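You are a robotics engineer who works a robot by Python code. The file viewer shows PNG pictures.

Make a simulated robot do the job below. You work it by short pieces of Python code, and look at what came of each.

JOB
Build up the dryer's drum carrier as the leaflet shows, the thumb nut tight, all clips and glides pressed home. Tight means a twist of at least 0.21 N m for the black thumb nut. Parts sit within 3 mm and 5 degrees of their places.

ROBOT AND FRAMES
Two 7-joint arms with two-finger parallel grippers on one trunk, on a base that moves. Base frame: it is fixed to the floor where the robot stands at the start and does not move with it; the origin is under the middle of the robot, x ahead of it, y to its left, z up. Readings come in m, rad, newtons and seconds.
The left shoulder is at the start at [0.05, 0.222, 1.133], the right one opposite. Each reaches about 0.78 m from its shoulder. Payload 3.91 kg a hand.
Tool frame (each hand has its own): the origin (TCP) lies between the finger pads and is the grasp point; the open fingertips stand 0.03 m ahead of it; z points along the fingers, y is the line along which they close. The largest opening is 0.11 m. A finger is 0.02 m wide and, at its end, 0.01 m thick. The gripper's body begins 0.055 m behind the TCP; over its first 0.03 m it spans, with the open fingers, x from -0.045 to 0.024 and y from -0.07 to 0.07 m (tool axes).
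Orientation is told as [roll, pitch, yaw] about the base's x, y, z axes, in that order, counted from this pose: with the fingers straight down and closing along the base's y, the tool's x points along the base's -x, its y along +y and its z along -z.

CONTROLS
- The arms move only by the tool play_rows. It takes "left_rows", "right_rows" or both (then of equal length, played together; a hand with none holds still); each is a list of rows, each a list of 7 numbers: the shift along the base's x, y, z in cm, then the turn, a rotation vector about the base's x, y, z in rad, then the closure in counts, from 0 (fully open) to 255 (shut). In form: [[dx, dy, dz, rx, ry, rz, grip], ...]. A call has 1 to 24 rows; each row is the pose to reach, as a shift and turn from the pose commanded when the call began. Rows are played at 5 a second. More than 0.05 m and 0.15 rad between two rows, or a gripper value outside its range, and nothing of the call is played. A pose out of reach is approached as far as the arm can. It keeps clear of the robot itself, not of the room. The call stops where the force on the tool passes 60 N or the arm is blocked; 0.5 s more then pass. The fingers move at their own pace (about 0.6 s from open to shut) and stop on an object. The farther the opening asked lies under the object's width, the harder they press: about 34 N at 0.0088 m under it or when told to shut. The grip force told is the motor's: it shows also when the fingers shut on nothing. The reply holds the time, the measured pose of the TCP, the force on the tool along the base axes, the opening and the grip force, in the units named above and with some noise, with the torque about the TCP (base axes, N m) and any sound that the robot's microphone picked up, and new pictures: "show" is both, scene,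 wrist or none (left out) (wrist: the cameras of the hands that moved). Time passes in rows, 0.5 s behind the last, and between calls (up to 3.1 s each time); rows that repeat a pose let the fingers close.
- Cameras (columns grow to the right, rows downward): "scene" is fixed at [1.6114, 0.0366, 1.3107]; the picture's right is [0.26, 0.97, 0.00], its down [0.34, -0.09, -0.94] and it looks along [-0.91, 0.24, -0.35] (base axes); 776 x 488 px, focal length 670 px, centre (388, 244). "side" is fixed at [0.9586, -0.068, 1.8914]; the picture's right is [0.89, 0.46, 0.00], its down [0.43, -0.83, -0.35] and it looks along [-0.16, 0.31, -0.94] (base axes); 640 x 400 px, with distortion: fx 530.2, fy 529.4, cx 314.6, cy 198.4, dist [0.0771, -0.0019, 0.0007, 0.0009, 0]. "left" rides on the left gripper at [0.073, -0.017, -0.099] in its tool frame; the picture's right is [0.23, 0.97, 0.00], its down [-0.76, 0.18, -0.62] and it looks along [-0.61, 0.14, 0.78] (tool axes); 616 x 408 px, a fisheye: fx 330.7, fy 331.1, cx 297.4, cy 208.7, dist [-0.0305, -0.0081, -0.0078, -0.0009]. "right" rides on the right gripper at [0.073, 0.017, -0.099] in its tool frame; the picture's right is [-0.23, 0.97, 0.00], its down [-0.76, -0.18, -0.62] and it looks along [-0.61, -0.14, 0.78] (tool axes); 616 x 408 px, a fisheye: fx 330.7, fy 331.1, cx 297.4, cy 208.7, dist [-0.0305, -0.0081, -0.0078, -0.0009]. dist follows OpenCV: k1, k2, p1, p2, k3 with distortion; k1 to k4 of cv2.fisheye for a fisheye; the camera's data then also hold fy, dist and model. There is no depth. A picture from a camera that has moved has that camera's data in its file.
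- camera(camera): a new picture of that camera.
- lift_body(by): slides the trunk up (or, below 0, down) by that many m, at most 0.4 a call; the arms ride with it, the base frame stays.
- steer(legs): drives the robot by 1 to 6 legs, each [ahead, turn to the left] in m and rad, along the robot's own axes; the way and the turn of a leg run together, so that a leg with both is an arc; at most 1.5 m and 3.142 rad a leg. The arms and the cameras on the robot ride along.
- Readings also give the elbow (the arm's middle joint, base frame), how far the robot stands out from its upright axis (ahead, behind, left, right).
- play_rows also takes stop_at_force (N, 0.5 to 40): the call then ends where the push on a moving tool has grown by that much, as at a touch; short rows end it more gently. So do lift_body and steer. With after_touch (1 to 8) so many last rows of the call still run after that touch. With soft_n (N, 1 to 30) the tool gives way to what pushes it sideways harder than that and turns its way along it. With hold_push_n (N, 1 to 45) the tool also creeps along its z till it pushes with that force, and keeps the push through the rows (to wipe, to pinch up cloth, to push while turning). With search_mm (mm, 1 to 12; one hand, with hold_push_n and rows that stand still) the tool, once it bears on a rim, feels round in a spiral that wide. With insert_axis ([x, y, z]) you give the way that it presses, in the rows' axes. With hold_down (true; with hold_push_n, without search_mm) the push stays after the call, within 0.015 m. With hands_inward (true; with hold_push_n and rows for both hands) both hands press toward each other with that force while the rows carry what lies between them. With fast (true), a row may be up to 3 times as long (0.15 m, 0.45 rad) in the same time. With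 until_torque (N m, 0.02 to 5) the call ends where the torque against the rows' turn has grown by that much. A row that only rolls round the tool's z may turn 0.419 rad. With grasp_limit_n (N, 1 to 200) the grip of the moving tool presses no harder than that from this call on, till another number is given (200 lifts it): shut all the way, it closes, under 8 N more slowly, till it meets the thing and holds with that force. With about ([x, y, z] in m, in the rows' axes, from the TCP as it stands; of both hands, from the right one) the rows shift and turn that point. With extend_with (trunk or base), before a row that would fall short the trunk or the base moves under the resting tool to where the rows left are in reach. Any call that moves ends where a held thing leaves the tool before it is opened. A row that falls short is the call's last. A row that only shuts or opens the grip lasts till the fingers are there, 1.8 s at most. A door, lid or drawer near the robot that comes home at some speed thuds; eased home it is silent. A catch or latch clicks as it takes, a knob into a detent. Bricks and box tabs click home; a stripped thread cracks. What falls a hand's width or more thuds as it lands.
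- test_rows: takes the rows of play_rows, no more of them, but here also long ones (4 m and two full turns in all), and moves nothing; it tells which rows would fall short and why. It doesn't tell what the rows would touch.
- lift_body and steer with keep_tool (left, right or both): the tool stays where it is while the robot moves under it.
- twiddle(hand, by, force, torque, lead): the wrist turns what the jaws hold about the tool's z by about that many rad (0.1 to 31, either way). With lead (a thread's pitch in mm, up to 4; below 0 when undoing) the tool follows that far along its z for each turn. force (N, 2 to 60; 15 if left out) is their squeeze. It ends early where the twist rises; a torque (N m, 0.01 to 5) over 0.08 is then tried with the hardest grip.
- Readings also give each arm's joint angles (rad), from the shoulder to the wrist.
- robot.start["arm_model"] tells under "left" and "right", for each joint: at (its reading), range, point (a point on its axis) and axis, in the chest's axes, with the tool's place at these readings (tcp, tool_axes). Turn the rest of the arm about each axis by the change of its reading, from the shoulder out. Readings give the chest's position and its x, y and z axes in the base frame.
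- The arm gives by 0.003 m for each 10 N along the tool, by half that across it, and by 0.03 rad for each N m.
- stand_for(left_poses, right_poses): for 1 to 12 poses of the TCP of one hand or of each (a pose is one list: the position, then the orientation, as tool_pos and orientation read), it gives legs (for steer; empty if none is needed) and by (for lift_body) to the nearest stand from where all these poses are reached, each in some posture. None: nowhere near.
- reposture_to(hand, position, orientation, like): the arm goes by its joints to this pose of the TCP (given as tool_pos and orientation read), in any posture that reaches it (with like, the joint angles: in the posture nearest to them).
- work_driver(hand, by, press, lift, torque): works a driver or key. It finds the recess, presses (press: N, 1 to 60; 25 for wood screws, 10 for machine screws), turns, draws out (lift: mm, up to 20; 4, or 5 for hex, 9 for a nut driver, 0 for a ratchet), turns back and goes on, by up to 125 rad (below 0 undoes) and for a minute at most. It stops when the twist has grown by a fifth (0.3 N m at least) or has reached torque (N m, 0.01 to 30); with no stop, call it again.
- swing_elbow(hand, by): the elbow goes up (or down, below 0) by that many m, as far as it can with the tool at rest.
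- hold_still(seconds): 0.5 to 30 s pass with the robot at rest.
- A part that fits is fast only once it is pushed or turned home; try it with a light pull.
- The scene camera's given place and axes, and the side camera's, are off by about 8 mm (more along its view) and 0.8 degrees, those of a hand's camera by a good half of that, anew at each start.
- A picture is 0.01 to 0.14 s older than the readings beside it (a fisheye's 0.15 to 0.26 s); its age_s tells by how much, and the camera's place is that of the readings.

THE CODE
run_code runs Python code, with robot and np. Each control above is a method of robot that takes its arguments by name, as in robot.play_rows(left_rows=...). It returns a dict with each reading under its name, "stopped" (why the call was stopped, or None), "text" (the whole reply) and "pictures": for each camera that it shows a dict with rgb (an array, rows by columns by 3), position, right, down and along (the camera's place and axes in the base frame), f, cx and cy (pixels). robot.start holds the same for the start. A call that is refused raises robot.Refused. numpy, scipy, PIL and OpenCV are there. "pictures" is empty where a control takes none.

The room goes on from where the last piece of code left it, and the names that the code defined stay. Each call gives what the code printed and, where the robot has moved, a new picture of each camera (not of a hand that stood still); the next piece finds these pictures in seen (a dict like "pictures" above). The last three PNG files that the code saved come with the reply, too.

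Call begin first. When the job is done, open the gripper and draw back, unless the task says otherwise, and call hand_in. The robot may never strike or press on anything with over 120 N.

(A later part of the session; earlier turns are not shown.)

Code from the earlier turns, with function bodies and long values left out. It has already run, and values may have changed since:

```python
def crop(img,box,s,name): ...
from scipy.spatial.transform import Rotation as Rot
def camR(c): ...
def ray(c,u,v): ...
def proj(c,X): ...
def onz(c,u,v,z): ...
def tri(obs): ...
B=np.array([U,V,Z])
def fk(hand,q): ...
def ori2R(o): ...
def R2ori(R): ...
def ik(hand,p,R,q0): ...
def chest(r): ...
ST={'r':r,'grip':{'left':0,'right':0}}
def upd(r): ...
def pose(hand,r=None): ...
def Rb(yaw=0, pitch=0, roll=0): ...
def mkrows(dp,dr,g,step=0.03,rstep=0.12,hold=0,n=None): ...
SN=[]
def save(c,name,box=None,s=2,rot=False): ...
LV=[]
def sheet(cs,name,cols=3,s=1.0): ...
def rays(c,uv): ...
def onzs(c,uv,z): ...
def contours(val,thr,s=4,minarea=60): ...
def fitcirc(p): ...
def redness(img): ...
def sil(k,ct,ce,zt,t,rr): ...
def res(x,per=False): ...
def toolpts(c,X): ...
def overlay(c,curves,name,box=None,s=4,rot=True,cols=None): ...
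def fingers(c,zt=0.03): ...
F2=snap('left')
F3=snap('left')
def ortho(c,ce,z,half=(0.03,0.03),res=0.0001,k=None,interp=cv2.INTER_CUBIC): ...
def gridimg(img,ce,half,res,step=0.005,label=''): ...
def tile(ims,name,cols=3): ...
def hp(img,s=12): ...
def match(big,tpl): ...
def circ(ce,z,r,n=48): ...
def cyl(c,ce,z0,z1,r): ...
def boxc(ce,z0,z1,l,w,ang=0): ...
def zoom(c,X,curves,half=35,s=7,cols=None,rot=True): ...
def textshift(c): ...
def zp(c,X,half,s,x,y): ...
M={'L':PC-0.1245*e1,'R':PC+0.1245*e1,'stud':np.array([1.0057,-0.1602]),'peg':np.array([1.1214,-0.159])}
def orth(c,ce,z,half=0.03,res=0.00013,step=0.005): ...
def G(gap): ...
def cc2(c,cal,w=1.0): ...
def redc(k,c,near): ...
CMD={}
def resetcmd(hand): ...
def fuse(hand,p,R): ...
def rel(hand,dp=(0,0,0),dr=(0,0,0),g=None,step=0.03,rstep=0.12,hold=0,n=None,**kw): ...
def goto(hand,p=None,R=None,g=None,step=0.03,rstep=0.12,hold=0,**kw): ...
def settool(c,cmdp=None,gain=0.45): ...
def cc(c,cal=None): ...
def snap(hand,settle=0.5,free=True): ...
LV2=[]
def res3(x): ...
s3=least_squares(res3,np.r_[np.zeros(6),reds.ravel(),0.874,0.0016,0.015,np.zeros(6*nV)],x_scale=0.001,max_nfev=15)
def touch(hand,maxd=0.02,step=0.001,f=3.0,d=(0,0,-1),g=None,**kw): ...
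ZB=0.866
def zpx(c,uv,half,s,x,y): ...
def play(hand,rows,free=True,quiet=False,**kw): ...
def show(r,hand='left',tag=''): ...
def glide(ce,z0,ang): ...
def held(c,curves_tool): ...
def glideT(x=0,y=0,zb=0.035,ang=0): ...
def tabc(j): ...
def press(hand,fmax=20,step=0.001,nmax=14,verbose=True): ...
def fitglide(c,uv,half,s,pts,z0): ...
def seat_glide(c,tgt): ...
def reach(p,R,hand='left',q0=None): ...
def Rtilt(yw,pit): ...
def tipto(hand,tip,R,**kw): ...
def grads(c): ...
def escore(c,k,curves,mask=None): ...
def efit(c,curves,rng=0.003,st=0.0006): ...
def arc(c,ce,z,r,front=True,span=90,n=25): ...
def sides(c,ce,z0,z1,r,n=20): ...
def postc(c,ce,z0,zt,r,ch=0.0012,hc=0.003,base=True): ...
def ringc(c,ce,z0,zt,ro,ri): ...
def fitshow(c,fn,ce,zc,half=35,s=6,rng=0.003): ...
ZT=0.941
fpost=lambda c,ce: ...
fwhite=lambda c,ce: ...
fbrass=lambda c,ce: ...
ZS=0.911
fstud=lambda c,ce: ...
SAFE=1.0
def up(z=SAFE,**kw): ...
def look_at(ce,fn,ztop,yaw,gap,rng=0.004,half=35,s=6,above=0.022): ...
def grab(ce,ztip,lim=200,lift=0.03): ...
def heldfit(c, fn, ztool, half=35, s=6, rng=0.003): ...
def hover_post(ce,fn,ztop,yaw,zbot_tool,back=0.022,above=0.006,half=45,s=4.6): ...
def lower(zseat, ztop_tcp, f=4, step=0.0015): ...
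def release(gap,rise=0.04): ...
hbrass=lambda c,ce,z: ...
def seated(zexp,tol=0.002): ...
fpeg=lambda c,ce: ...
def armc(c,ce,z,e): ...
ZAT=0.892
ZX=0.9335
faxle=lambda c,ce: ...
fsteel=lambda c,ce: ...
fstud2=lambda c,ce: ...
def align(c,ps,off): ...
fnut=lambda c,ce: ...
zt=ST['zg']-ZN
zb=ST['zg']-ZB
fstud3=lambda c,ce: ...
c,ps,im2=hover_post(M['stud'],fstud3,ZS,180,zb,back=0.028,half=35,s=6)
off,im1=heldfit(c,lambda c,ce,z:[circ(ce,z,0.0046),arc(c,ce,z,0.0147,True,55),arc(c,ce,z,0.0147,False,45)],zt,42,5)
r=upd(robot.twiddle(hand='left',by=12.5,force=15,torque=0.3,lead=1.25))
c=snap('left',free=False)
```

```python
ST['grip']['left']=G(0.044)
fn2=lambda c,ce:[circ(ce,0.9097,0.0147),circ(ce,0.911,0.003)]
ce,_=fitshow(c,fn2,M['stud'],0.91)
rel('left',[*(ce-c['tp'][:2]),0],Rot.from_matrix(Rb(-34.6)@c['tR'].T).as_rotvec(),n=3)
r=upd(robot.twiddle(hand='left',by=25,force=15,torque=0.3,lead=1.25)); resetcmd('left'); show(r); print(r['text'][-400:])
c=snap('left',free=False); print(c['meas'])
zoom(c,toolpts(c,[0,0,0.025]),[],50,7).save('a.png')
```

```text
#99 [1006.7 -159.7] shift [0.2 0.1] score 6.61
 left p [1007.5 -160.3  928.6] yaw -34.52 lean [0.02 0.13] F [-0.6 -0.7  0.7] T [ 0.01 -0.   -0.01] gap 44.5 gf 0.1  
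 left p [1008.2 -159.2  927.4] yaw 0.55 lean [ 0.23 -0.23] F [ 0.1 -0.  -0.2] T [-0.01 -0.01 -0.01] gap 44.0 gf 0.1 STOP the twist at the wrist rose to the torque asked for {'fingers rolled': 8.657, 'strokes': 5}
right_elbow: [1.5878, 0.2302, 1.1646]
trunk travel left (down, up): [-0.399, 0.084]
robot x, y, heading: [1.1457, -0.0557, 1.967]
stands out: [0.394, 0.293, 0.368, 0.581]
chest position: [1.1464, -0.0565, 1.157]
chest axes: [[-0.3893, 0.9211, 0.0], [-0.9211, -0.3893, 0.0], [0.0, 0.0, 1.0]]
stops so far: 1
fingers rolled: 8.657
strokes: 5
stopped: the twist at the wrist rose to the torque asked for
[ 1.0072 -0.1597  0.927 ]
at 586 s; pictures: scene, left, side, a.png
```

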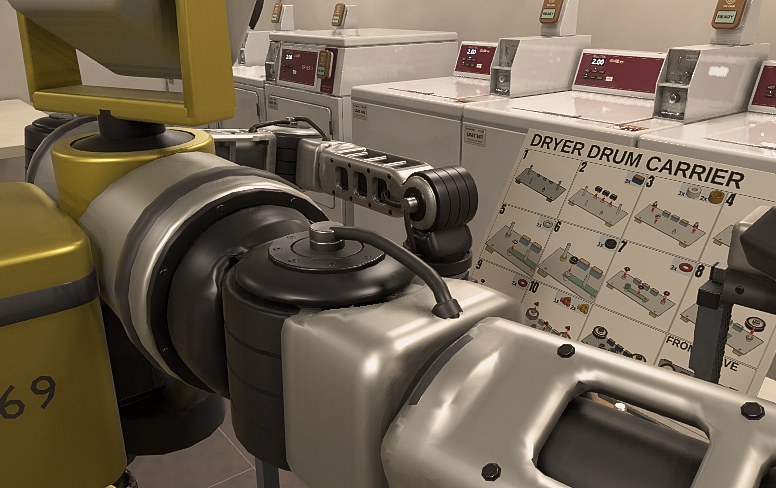

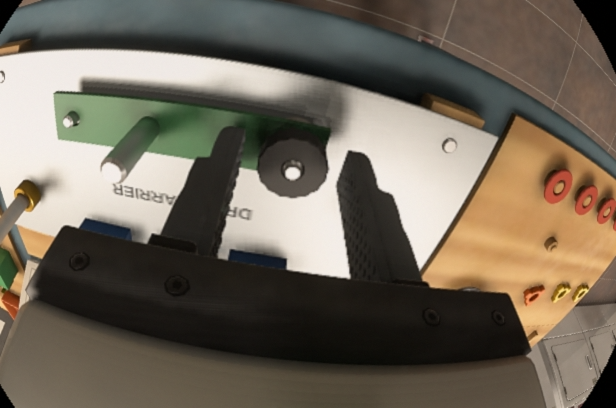

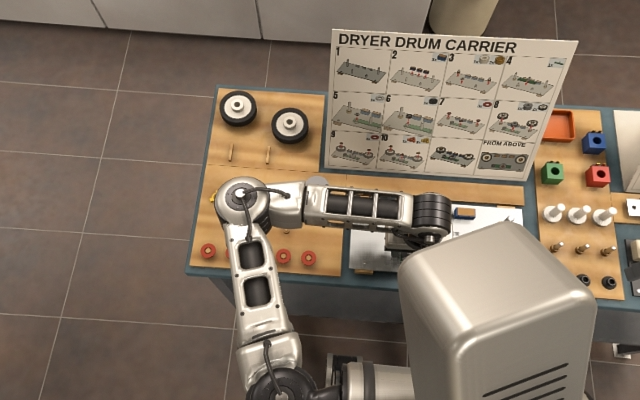

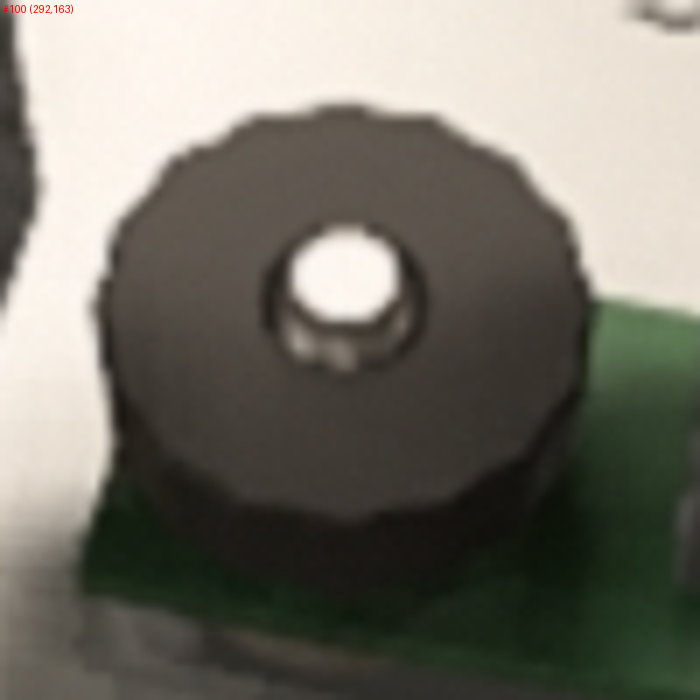

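```python
ST['grip']['left']=G(0.044)
fn2=lambda c,ce:[circ(ce,0.9075,0.0147),circ(ce,0.911,0.003)]
ce,_=fitshow(c,fn2,M['stud'],0.91)
rel('left',[*(ce-c['tp'][:2]),0],(0,0,0.5),n=5,quiet=True)
r=rel('left',g=255,hold=5,grasp_limit_n=200,free=False)
def meanT(n=6):
    T=[];F=[]
    for i in range(n):
        r=upd(robot.hold_still(seconds=0.5)); T.append(B@np.array(r['left_torque'])); F.append(B@np.array(r['left_mean force']))
    return np.mean(T,0),np.mean(F,0),r
print(meanT(3)[:2])
for i in range(14):
    r=rel('left',(0,0,0),(0,0,-0.012),n=2,free=False,quiet=True)
    T,F,r2=meanT(3); R=pose('left')[1]
    print(i,'yaw %.2f'%np.degrees(np.arctan2(-R[1,1],-R[0,1])),'Tz %.3f'%T[2],F.round(1),r2['left_finger_gap'],r.get('heard',''),r2.get('heard',''))
    if T[2]>0.27: break
```

```text
#100 [1007.2 -160.5] shift [ 0.7 -0.7] score 6.76
 left p [1008.2 -159.5  927.6] yaw 29.48 lean [ 0.16 -0.17] F [-0.2  0.1 -0. ] T [-0.02  0.08 -0.02] gap 28.3 gf 33.6  
(array([-0.0128,  0.0126, -0.02  ]), array([0.0095, 0.271 , 0.1767]))
0 yaw 28.79 Tz 0.123 [-0.  -0.2 -0. ] 0.0283  
1 yaw 27.82 Tz 0.133 [ 0.1 -0.3 -0.1] 0.0283  
2 yaw 27.48 Tz 0.117 [ 0.1 -0.   0.2] 0.0283  
3 yaw 26.44 Tz 0.110 [-0.2 -0.1 -0.2] 0.0283  
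4 yaw 26.16 Tz 0.097 [ 0.2 -0.3  0.2] 0.0283  
5 yaw 25.30 Tz 0.080 [ 0.1 -0.1 -0. ] 0.0283  
6 yaw 24.78 Tz 0.110 [-0.  -0.1 -0.1] 0.0283  
7 yaw 23.75 Tz 0.110 [ 0.1 -0.2  0.1] 0.0283  
8 yaw 23.35 Tz 0.110 [ 0.1 -0.1  0.1] 0.0283  
9 yaw 22.32 Tz 0.120 [ 0.1  0.  -0. ] 0.0283  
10 yaw 21.86 Tz 0.150 [ 0.  -0.2  0.1] 0.0283  
11 yaw 21.29 Tz 0.143 [ 0.  -0.2 -0.1] 0.0283  
12 yaw 20.31 Tz 0.120 [ 0.  -0.1 -0. ] 0.0283  
13 yaw 19.74 Tz 0.153 [ 0.1 -0.1  0.1] 0.0283
at 619 s; pictures: scene, left, side
```

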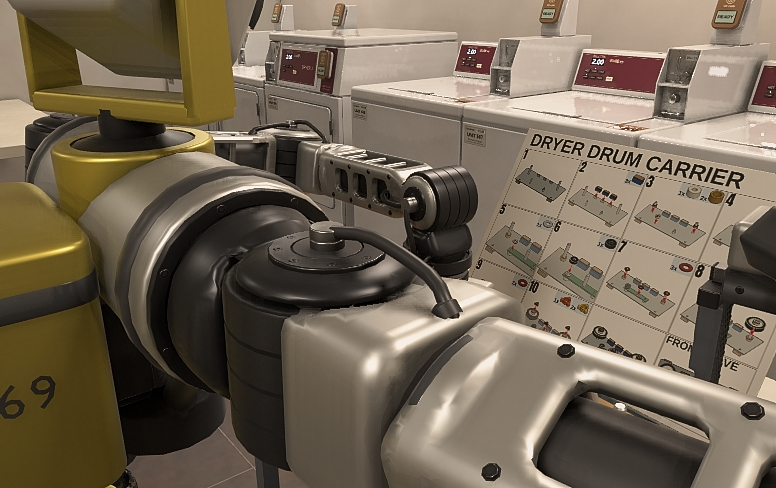

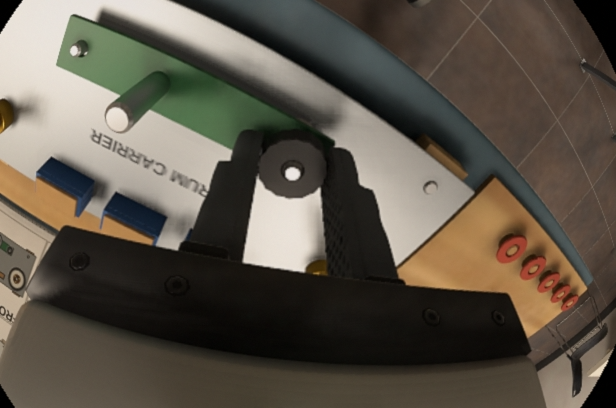

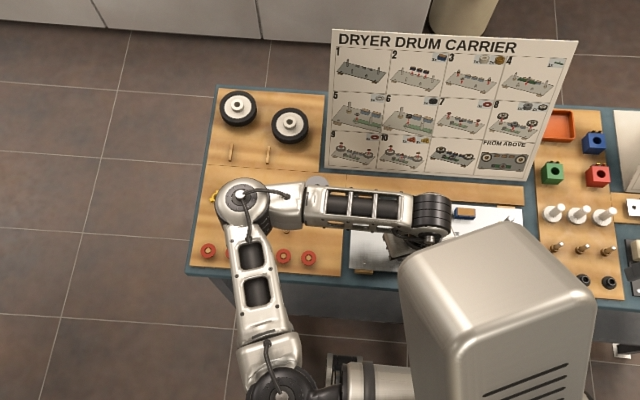

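```python
cA=snap('left',free=False)
for i in range(16):
    r=rel('left',(0,0,-0.00001),(0,0,-0.05),n=3,free=False,quiet=True)
    t0=(B@np.array(r['left_torque']))[2]
    T,F,r2=meanT(3); R=pose('left')[1]
    print(i,'yaw %.2f'%np.degrees(np.arctan2(-R[1,1],-R[0,1])),'Tz first %.2f mean %.3f'%(t0,T[2]),F.round(1),r2['left_finger_gap'],r.get('heard',''),r2.get('heard',''))
    if T[2]>0.27: break
cB=snap('left',free=False)
tile([zoom(c_,toolpts(c_,[0,0,0.025]),[],45,7) for c_ in (cA,cB)],'a.png',2)
```

```text
0 yaw 16.99 Tz first 0.31 mean 0.157 [-0.  -0.1  0.1] 0.0283  
1 yaw 14.07 Tz first 0.34 mean 0.140 [-0.3 -0.2  0.2] 0.0283  
2 yaw 11.15 Tz first 0.36 mean 0.117 [-0.1 -0.1  0.1] 0.0283  
3 yaw 8.45 Tz first 0.37 mean 0.120 [-0.1 -0.2 -0.1] 0.0283  
4 yaw 5.48 Tz first 0.36 mean 0.160 [-0.  -0.1  0.2] 0.0283  
5 yaw 2.55 Tz first 0.37 mean 0.137 [-0.1 -0.1 -0. ] 0.0283  
6 yaw 0.03 Tz first 0.35 mean 0.130 [ 0.2 -0.2  0.1] 0.0283  
7 yaw -3.18 Tz first 0.37 mean 0.123 [-0.  -0.   0.2] 0.0283  
8 yaw -6.10 Tz first 0.35 mean 0.127 [0.  0.  0.1] 0.0283  
9 yaw -8.79 Tz first 0.44 mean 0.130 [-0.   0.1  0.1] 0.0283  
10 yaw -11.71 Tz first 0.45 mean 0.150 [ 1.6  2.2 -0.2] 0.0283  
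11 yaw -14.75 Tz first 0.44 mean 0.173 [2.1 2.4 0. ] 0.0283  
12 yaw -17.27 Tz first 0.39 mean 0.153 [0.  0.4 0.2] 0.0283  
13 yaw -20.14 Tz first 0.47 mean 0.183 [ 0.  -0.1  0.1] 0.0283  
14 yaw -22.94 Tz first 0.49 mean 0.160 [ 0.3 -0.4 -0. ] 0.0283  
15 yaw -25.92 Tz first 0.44 mean 0.163 [-0.  -0.3 -0.1] 0.0283
at 658 s; pictures: scene, left, side, a.png
```

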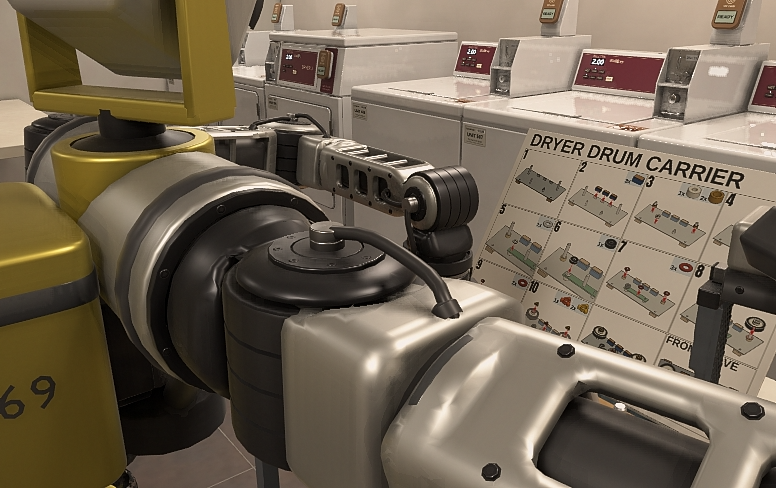

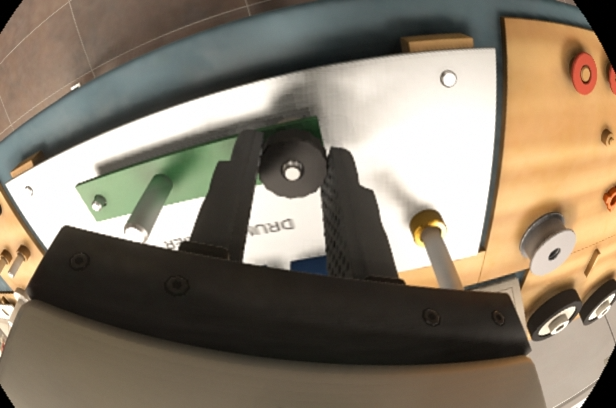

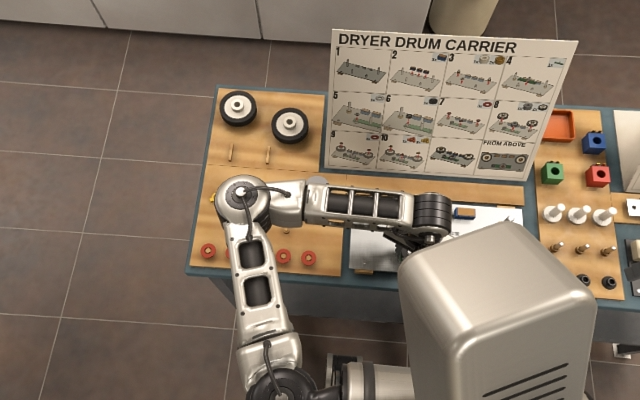

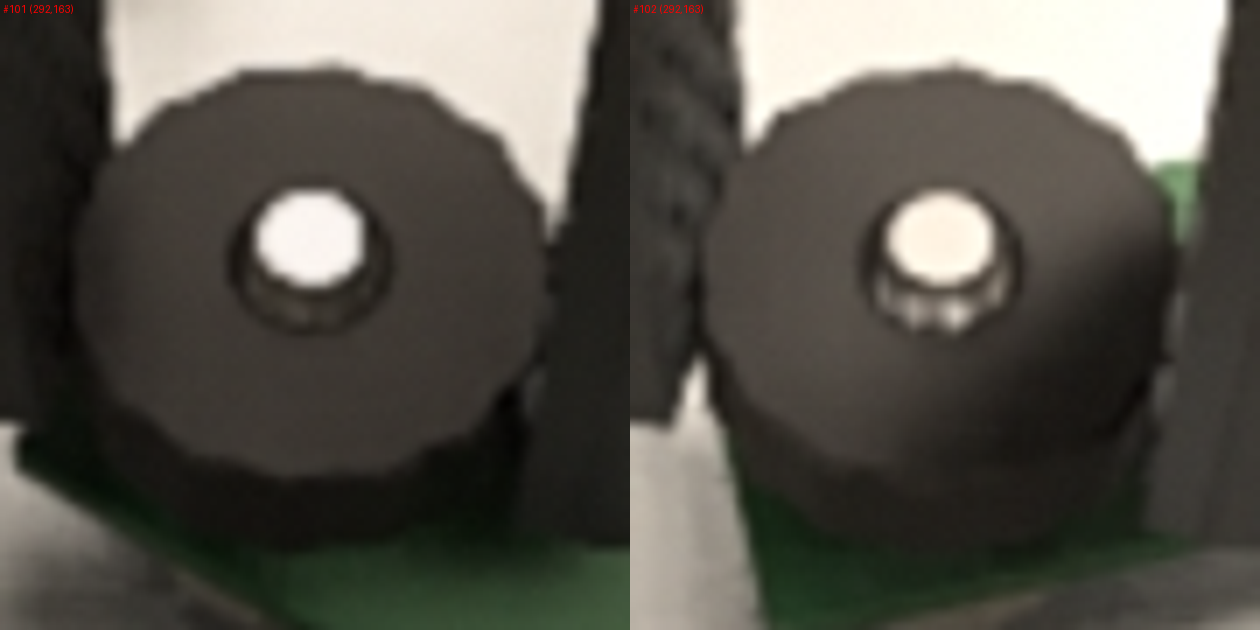

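```python
rel('left',(0,0,0),(0,0,0.005),n=1,free=False,quiet=True)
release(0.044,0.04)
resetcmd('left')
up(); goto('left',[0.99,-0.15,SAFE],Rb(-30),g=0,quiet=True)
R=Rb(-80,30)
goto('left',[0.965,-0.17,0.975],R,quiet=True)
c=snap('left'); print(cc(c)['position'])
cs=[circ(M['stud'],z,r_) for z,r_ in ((ZAT+0.0018,0.0104),(0.9072,0.0147),(0.911,0.003))]
tile([zoom(c,[*M['stud'],0.895],[],45,8),zoom(c,[*M['stud'],0.895],cs,45,8)],'a.png',2)
```

```text
(off cmd by [2.6 1.6 2.4] 4.25 -> reset)
 left p [ 967.6 -168.4  977.4] yaw -76.37 lean [26.3   5.55] F [ 0.1 -0.4  0.4] T [ 0.03 -0.02 -0.01] gap 110.1 gf 0.1  {'left hand out of reach, approached as far as the arm can': 'row 9 (row 9: joint 7 at its end (1 is at the shoulder); short by 0.003 m and 0.07 rad)'}
[ 0.8643 -0.2069  1.0299]
at 665 s; pictures: scene, left, side, a.png
```

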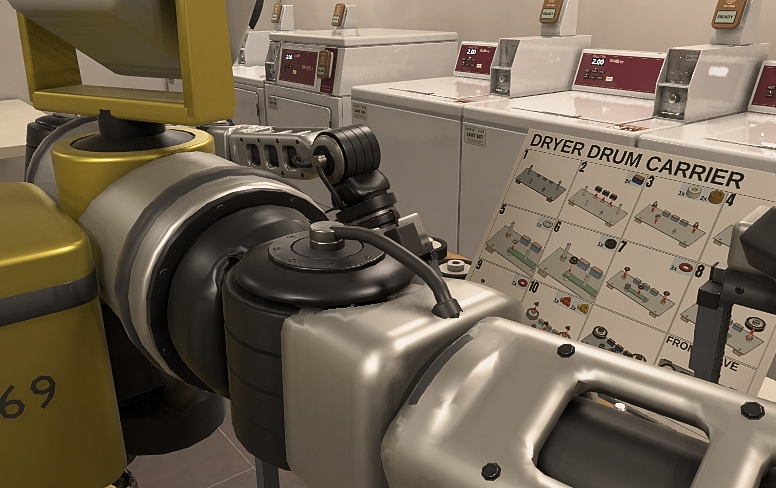

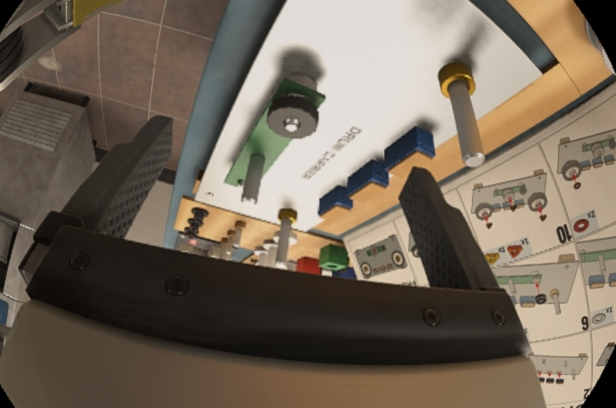

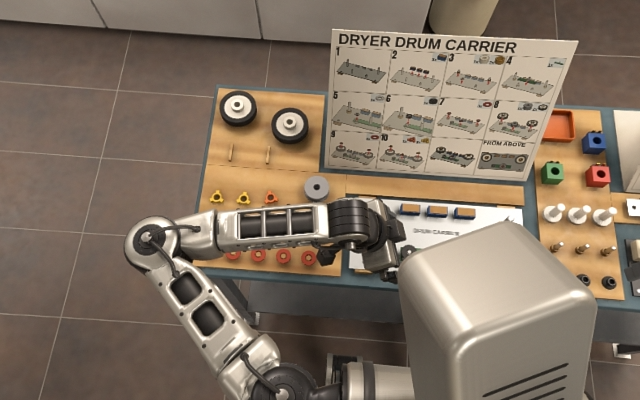

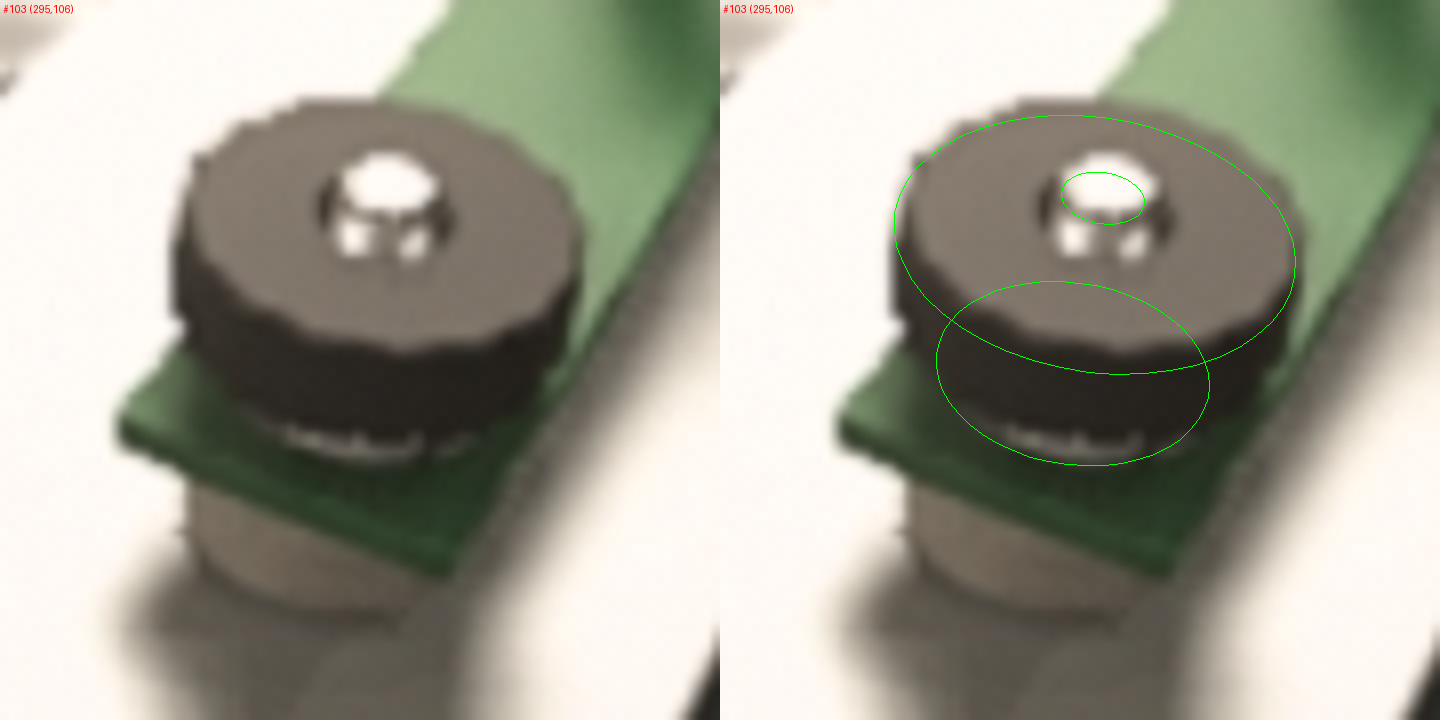

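```python
reds=s3.x[6:16].reshape(5,2); ZR=0.8752
fred=lambda c,ce:[circ(ce,ZR,0.0149),circ(ce,ZR,0.0066)]
hred=lambda c,ce,z:[circ(ce,z,0.0066),arc(c,ce,z,0.0149,False,50),arc(c,ce,z-0.0009,0.0149,True,55)]
goto('left',[0.93,-0.16,1.01],Rb(-20),quiet=True)
goto('left',[0.85,-0.15,SAFE],Rb(40),quiet=True)
def fetch_red(j,post,fn,ztop,yaw=0,below=0.004):
    global c,ps,off,zt,zb
    ce,im0=look_at(reds[j],fred,ZR,90,0.039,half=42,s=5)
    grab(ce,ZR-below,lim=20)
    zt=ST['zg']-ZR; zb=zt+0.0018
    c,ps,im2=hover_post(post,fn,ztop,yaw,0.03,back=0.026)
    off,im1=heldfit(c,hred,zt,42,5)
    tile([im0,im1,im2],'a.png',3)
fpost2=lambda c,ce:postc(c,ce,0.889,ZT,0.006)
fetch_red(4,M['L'],fpost2,ZT)
```

```text
#104 [ 815.1 -179.3] shift [ 0.6 -0. ] score 4.19
 left p [ 815.7 -178.6  901.1] yaw 89.88 lean [-0.06  0.06] F [-0.  0.  0.] T [-0.03 -0.01 -0.02] gap 29.1 gf 19.0  
 left p [ 816.1 -179.5  942.4] yaw 89.88 lean [0.   0.06] F [ 0.6 -0.2 -0.5] T [ 0.01 -0.01 -0.01] gap 29.1 gf 18.9  
#105 [939.9 -88.5] shift [0.6 0.4] score 5.02
held offset (tool mm) [ 0.17  0.29 26.04] score 6.71
at 685 s; pictures: scene, left, side, a.png
```

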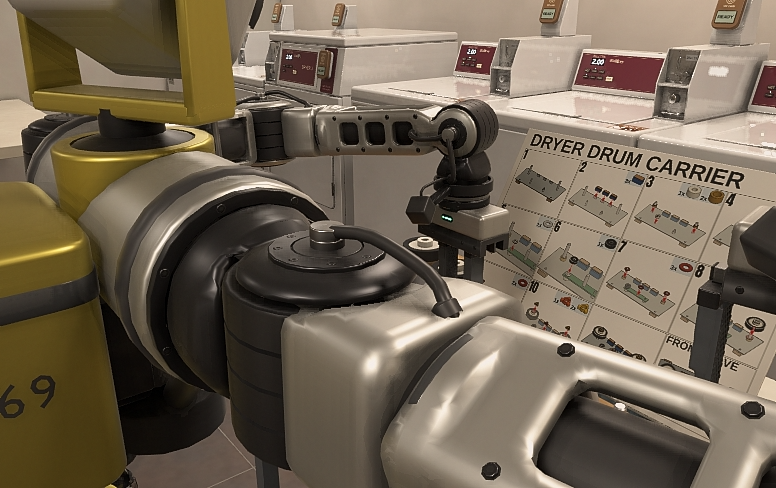

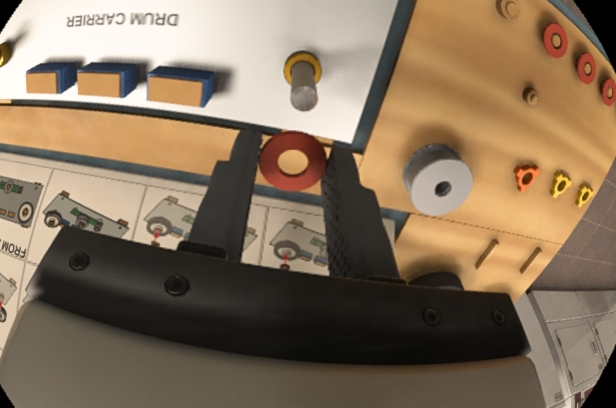

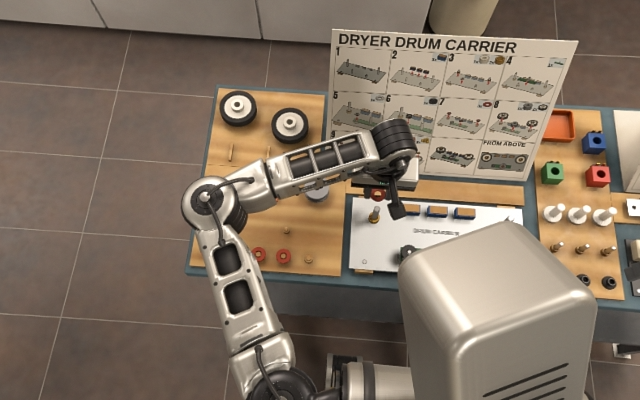

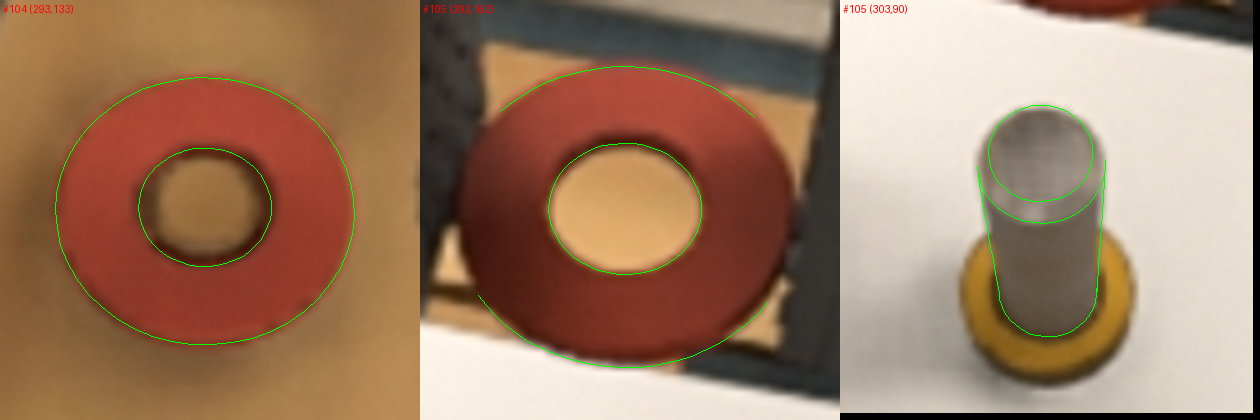

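```python
def put_red(zseat,ztop,rise):
    align(c,ps,off-[0.0004,0,0])
    r=lower(zseat+zb,ztop+zb,f=4)
    if seated(zseat+zb,0.0035):
        release(0.040,rise); return True
    return False
if put_red(0.889,ZT,0.065):
    fetch_red(3,M['R'],fpost2,ZT)
```

```text
left p [940.2 -87.2 962.4] yaw 0.14 lean [0. 0.] F [-0.9 -0.1  0.2] T [0.04 0.01 0.02] gap 29.1 gf 18.9  
 left p [940.5 -88.2 920.6] yaw 0.14 lean [0. 0.] F [ 0.7  1.  -0.9] T [ 0.02  0.01 -0.01] gap 29.1 gf 19.0  
 left p [941.  -87.8 917.2] yaw 0.14 lean [0. 0.] F [0.6 0.6 0.3] T [-0.04  0.02  0.03] gap 29.1 gf 19.0 STOP stopped in row 11 (left hand): the force on the tool changed by as much as was asked; the commanded pose now lies on the row's line, as far along as the tool go 
z 917.2 expected 916.8
#106 [ 765.3 -179.4] shift [0.5 0.2] score 4.29
 left p [ 765.8 -180.   901.2] yaw 90.11 lean [0.4  0.06] F [ 0.  -0.1  0. ] T [ 0.01 -0.03 -0.01] gap 29.4 gf 19.0  
 left p [ 765.9 -179.1  943.4] yaw 90.11 lean [0.4  0.06] F [ 0.1  0.1 -0.6] T [0.   0.01 0.04] gap 29.4 gf 19.2  
#107 [1189.2  -86.5] shift [0.2 0.1] score 5.17
held offset (tool mm) [-0.48  0.23 25.95] score 5.77
at 718 s; pictures: scene, left, side, a.png
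```

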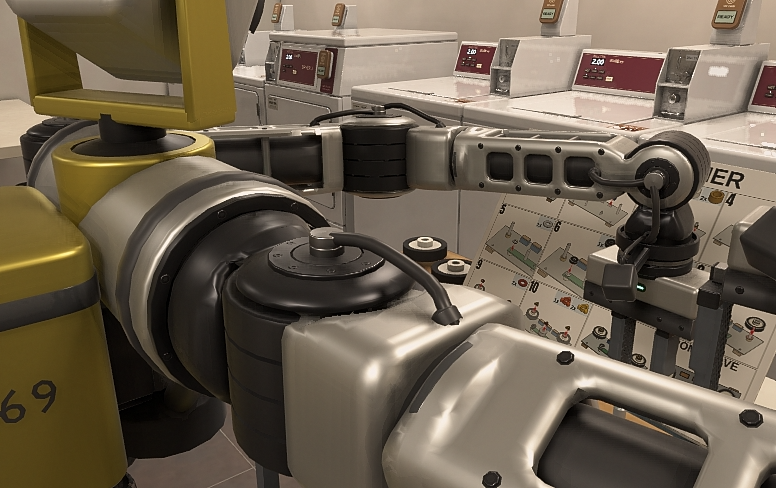

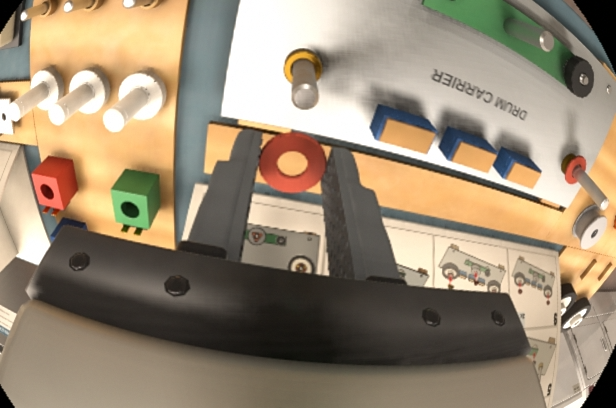

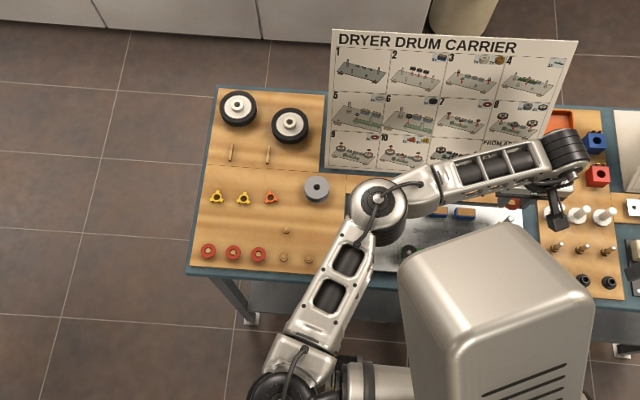

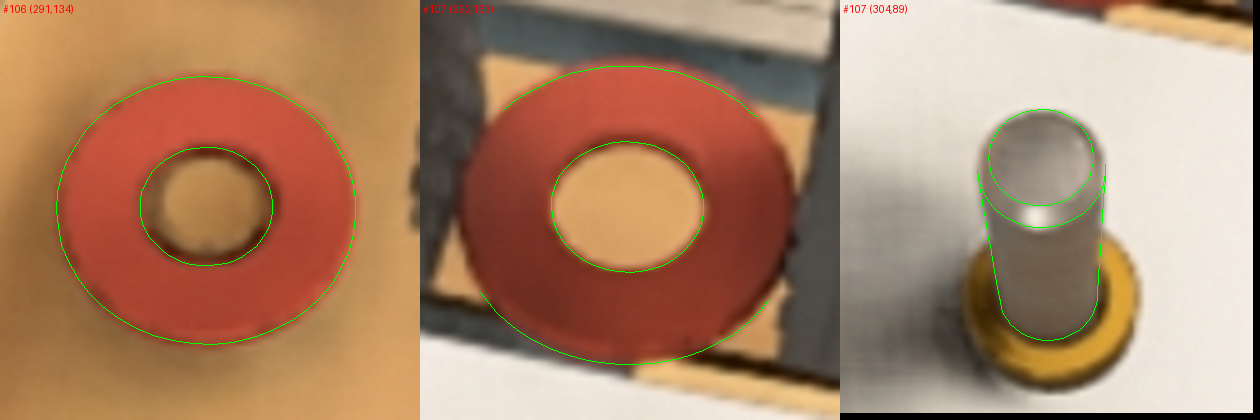

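```python
if put_red(0.889,ZT,0.065):
    AX=np.array([1.077,-0.1596])
    fetch_red(2,AX,faxle,ZX,yaw=90,below=0.0036)
```

```text
left p [1190.7  -88.4  962.1] yaw -0.20 lean [-0.29  0.  ] F [ 0.3 -0.9 -0.2] T [0.   0.01 0.02] gap 29.4 gf 18.5  
 left p [1189.9  -86.3  921. ] yaw -0.20 lean [-0.29  0.  ] F [-1.   0.9 -0.8] T [ 0.02 -0.04 -0.01] gap 29.4 gf 18.5  
 left p [1190.2  -87.6  917.7] yaw -0.20 lean [-0.29  0.  ] F [ 0.6 -0.1  0.9] T [ 0.01  0.01 -0.01] gap 29.4 gf 18.8 STOP stopped in row 11 (left hand): the force on the tool changed by as much as was asked; the commanded pose now lies on the row's line, as far along as the tool go 
z 917.7 expected 916.8
#108 [ 715.4 -179.8] shift [0.3 0. ] score 4.25
 left p [ 715.6 -181.4  900.5] yaw 90.17 lean [ 0.06 -0.11] F [-0.  -0.1 -0. ] T [-0.03 -0.02  0.  ] gap 29.1 gf 19.5  
 left p [ 714.9 -181.   943.5] yaw 90.17 lean [ 0.06 -0.06] F [ 0.   0.1 -0.3] T [-0.   -0.01  0.04] gap 29.1 gf 19.4  
#109 [1076.  -160.4] shift [-1.  -0.8] score 3.71
held offset (tool mm) [-0.03  0.23 26.31] score 5.09
at 751 s; pictures: scene, left, side, a.png
```

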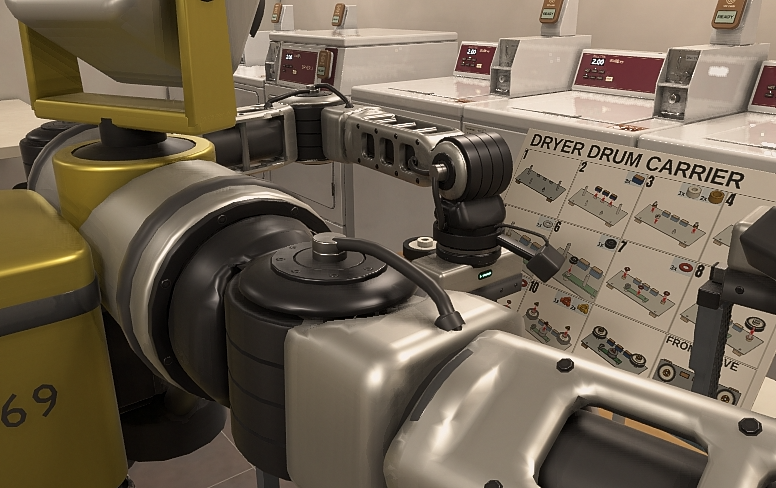

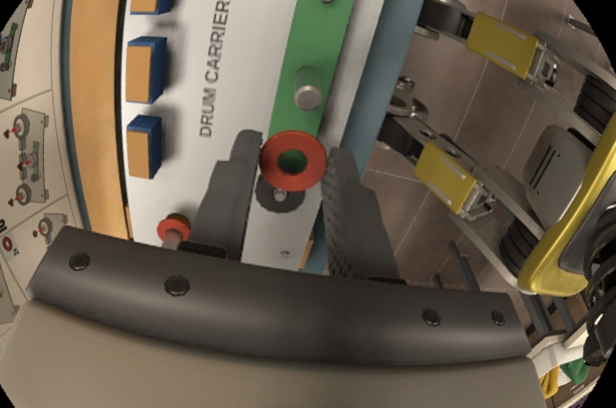

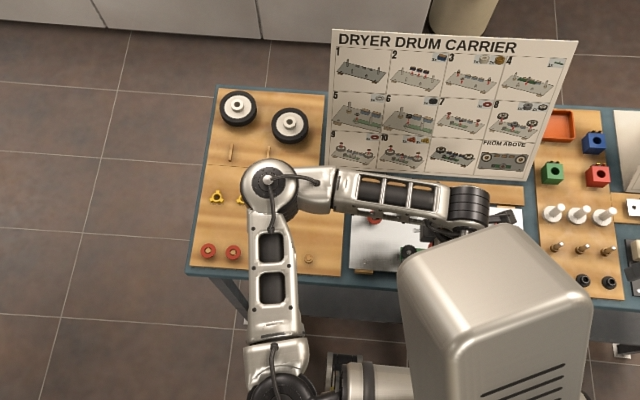

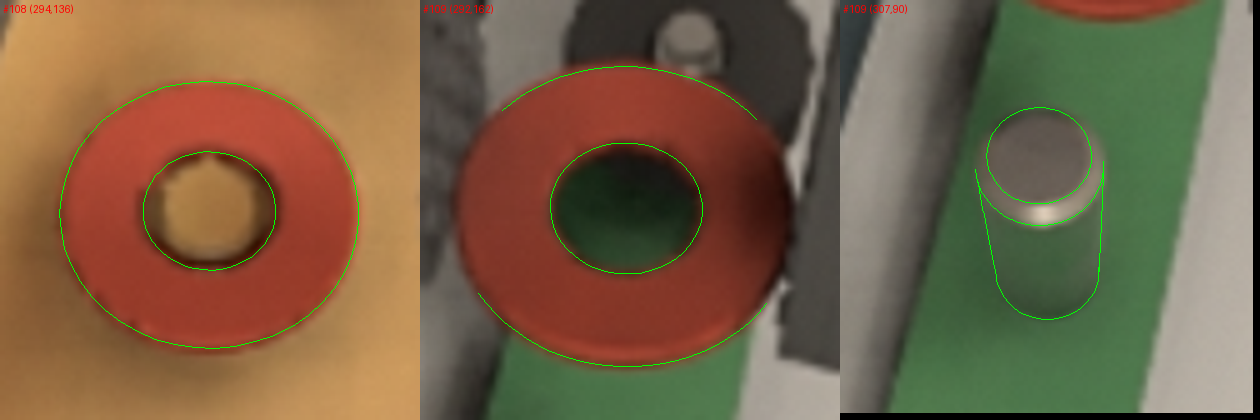

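```python
off=off+[0.0003,0,0]
ok=put_red(0.8925,ZX,0.05)
c=snap('left'); im=zoom(c,[*AX,0.9],[],50,4.2)
def zscan(vs,ce,zs,fn,rng=0.006):
    for z in zs:
        out=[]
        for c_ in vs:
            d,sc=efit(c_,fn(ce,z),rng,0.001); out.append((np.array(ce)+d)*1e3)
        out=np.array(out); print(z,out.mean(0).round(1),out.std(0).round(2))
tile([im]+[orth(c_,(0.825,-0.035),0.89,0.035,0.000167,0.01) for c_ in (SN[70],SN[76],LV[4])]+[orth(c_,(0.752,0.105),0.90,0.045,0.000215,0.01) for c_ in (F2,SN[94])]+[orth(c_,(0.635,0.137),0.90,0.045,0.000215,0.01) for c_ in (F2,SN[82])],'a.png',4)
```

```text
left p [1077.  -160.6  954.6] yaw 89.82 lean [-0.11  0.34] F [-0.1  0.3  0.4] T [-0.03  0.   -0.01] gap 29.1 gf 19.5  
 left p [1078.  -158.6  926.1] yaw 89.82 lean [-0.11  0.23] F [-1.  -0.8  0.6] T [ 0.   -0.02  0.03] gap 29.1 gf 19.1  
 left p [1076.8 -160.8  920.8] yaw 89.82 lean [-0.06  0.34] F [ 0.1 -0.3  0.6] T [-0.01 -0.02 -0.02] gap 29.1 gf 18.8 STOP stopped in row 11 (left hand): the force on the tool changed by as much as was asked; the commanded pose now lies on the row's line, as far along as the tool go 
z 920.8 expected 920.6
at 766 s; pictures: scene, left, side, a.png
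```

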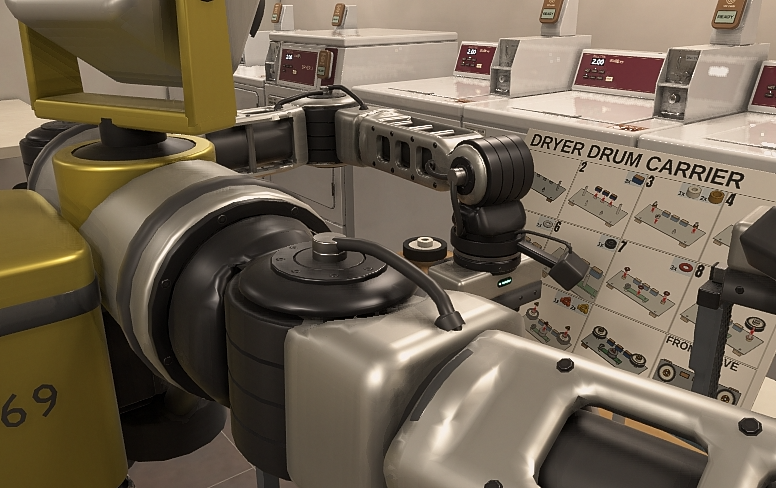

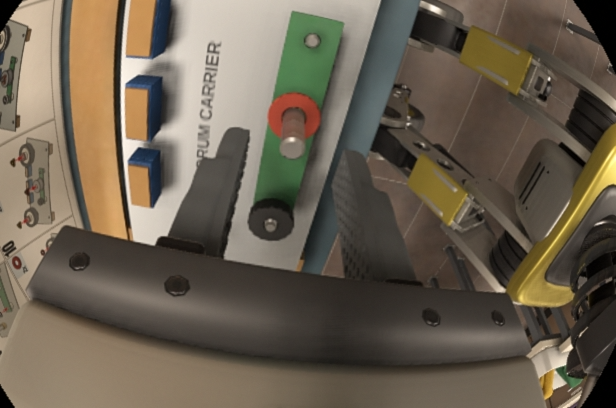

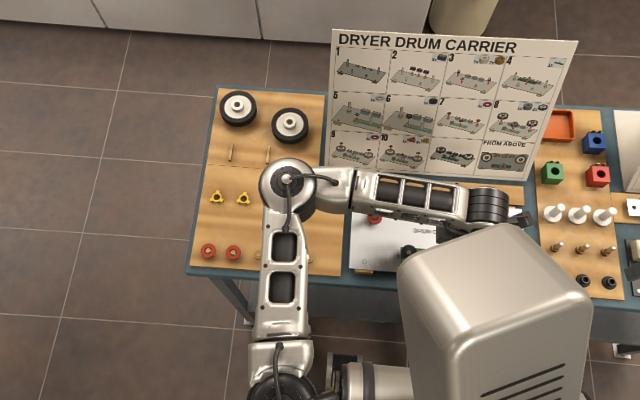

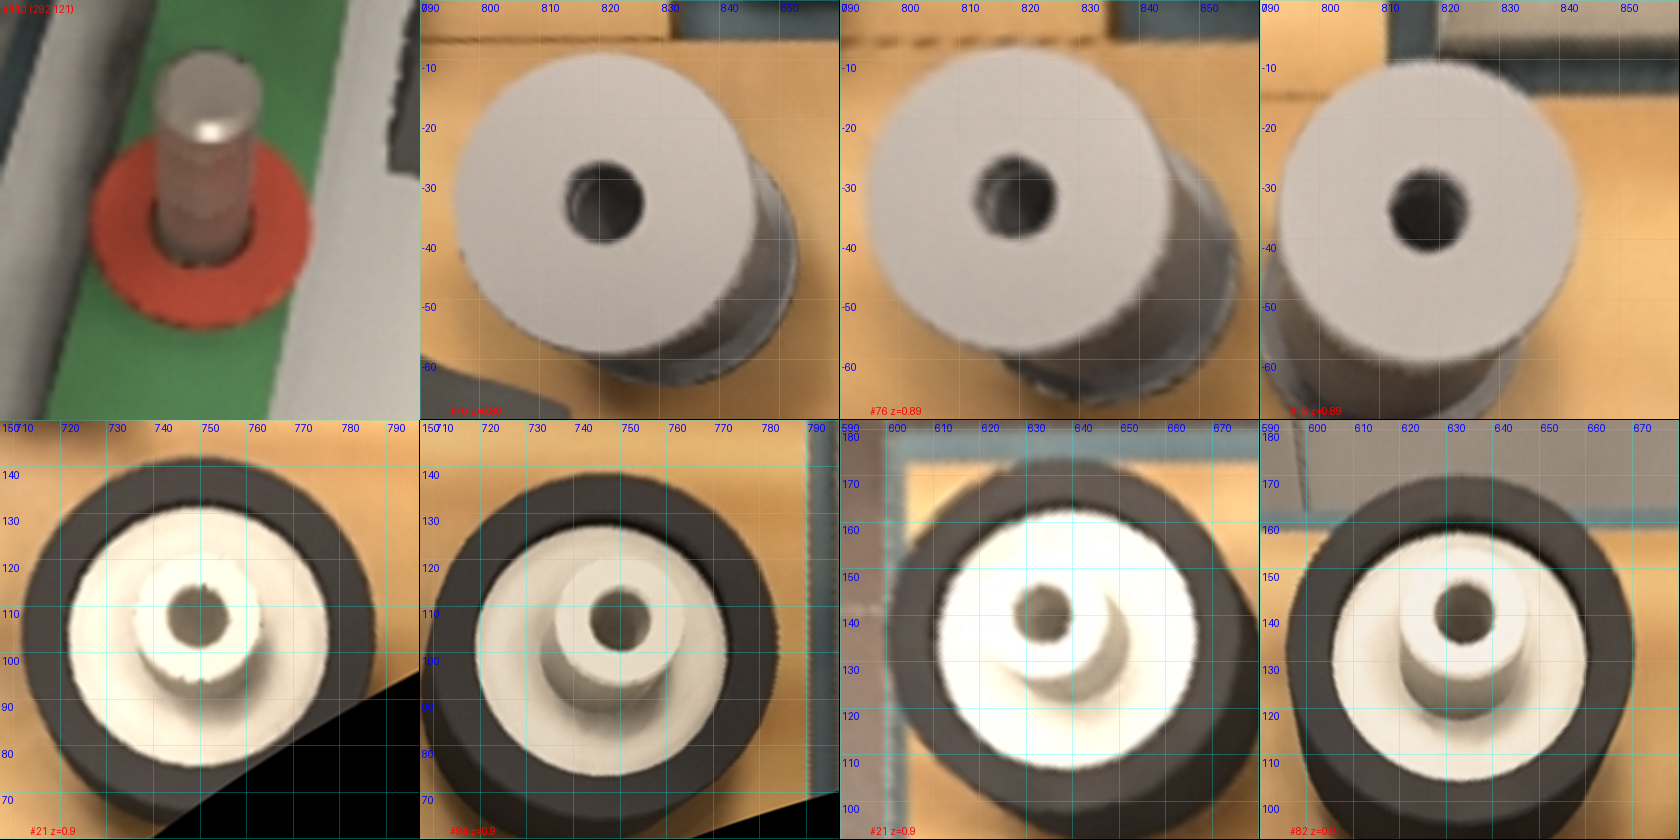

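```python
zscan([SN[70],SN[76],LV[4],LV2[14]],(0.8195,-0.034),(0.889,0.891,0.893),lambda ce,z:[circ(ce,z,0.0067),circ(ce,z,0.025)],0.003)
zscan([F2,SN[94],SN[81],F3],(0.7495,0.1075),(0.898,0.900,0.902),lambda ce,z:[circ(ce,z,0.0066)],0.003)
zscan([F2,SN[94],SN[81]],(0.7495,0.1075),(0.889,0.891,0.893),lambda ce,z:[circ(ce,z,0.0285)],0.003)
ZU=0.8905
fpul=lambda c,ce:[circ(ce,ZU,0.0067),arc(c,ce,ZU,0.025,True,60),arc(c,ce,ZU,0.025,False,50)]
ce,im0=look_at((0.820,-0.034),fpul,ZU,0,0.062,half=60,s=3.5)
goto('left',[*ce,0.93],step=0.01,quiet=True)
grab(ce,ZB+0.001)
zt=ST['zg']-ZU; zb=ST['zg']-ZB
faxle2=lambda c,ce:postc(c,ce,0.8945,ZX,0.006)
c,ps,im2=hover_post(AX,faxle2,ZX,90,zb,back=0.036)
off,im1=heldfit(c,lambda c,ce,z:[circ(ce,z,0.0067),arc(c,ce,z,0.025,True,55),arc(c,ce,z,0.025,False,40)],zt,70,3)
tile([im0,im1,im2],'a.png',3)
```

```text
0.889 [819.1 -33.7] [0.69 0.62]
0.891 [819.4 -35.2] [1.41 1.15]
0.893 [819.9 -36.7] [2.13 1.63]
0.898 [750.3 107.6] [1.04 0.84]
0.9 [750.  106.8] [0.55 0.51]
0.902 [749.6 106.1] [0.25 0.44]
0.889 [750.4 107. ] [0.79 1.05]
0.891 [750.  106.3] [0.42 0.56]
0.893 [749.4 105.7] [0.31 0.53]
#111 [819.1 -32.9] shift [-0.9  1.1] score 5.63
 left p [818.3 -32.1 897.6] yaw 0.03 lean [-0.11  0.11] F [ 0.1 -0.  -0. ] T [0.04 0.01 0.01] gap 50.6 gf 34.3  
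 left p [819.4 -31.9 940. ] yaw 0.03 lean [-0.11  0.11] F [-0.5  1.1 -0.1] T [ 0.03 -0.01  0.01] gap 50.6 gf 34.4  
#112 [1076.4 -160.4] shift [-0.6 -0.8] score 4.41
held offset (tool mm) [ 1.93 -0.18  6.54] score 4.57
at 783 s; pictures: scene, left, side, a.png
```

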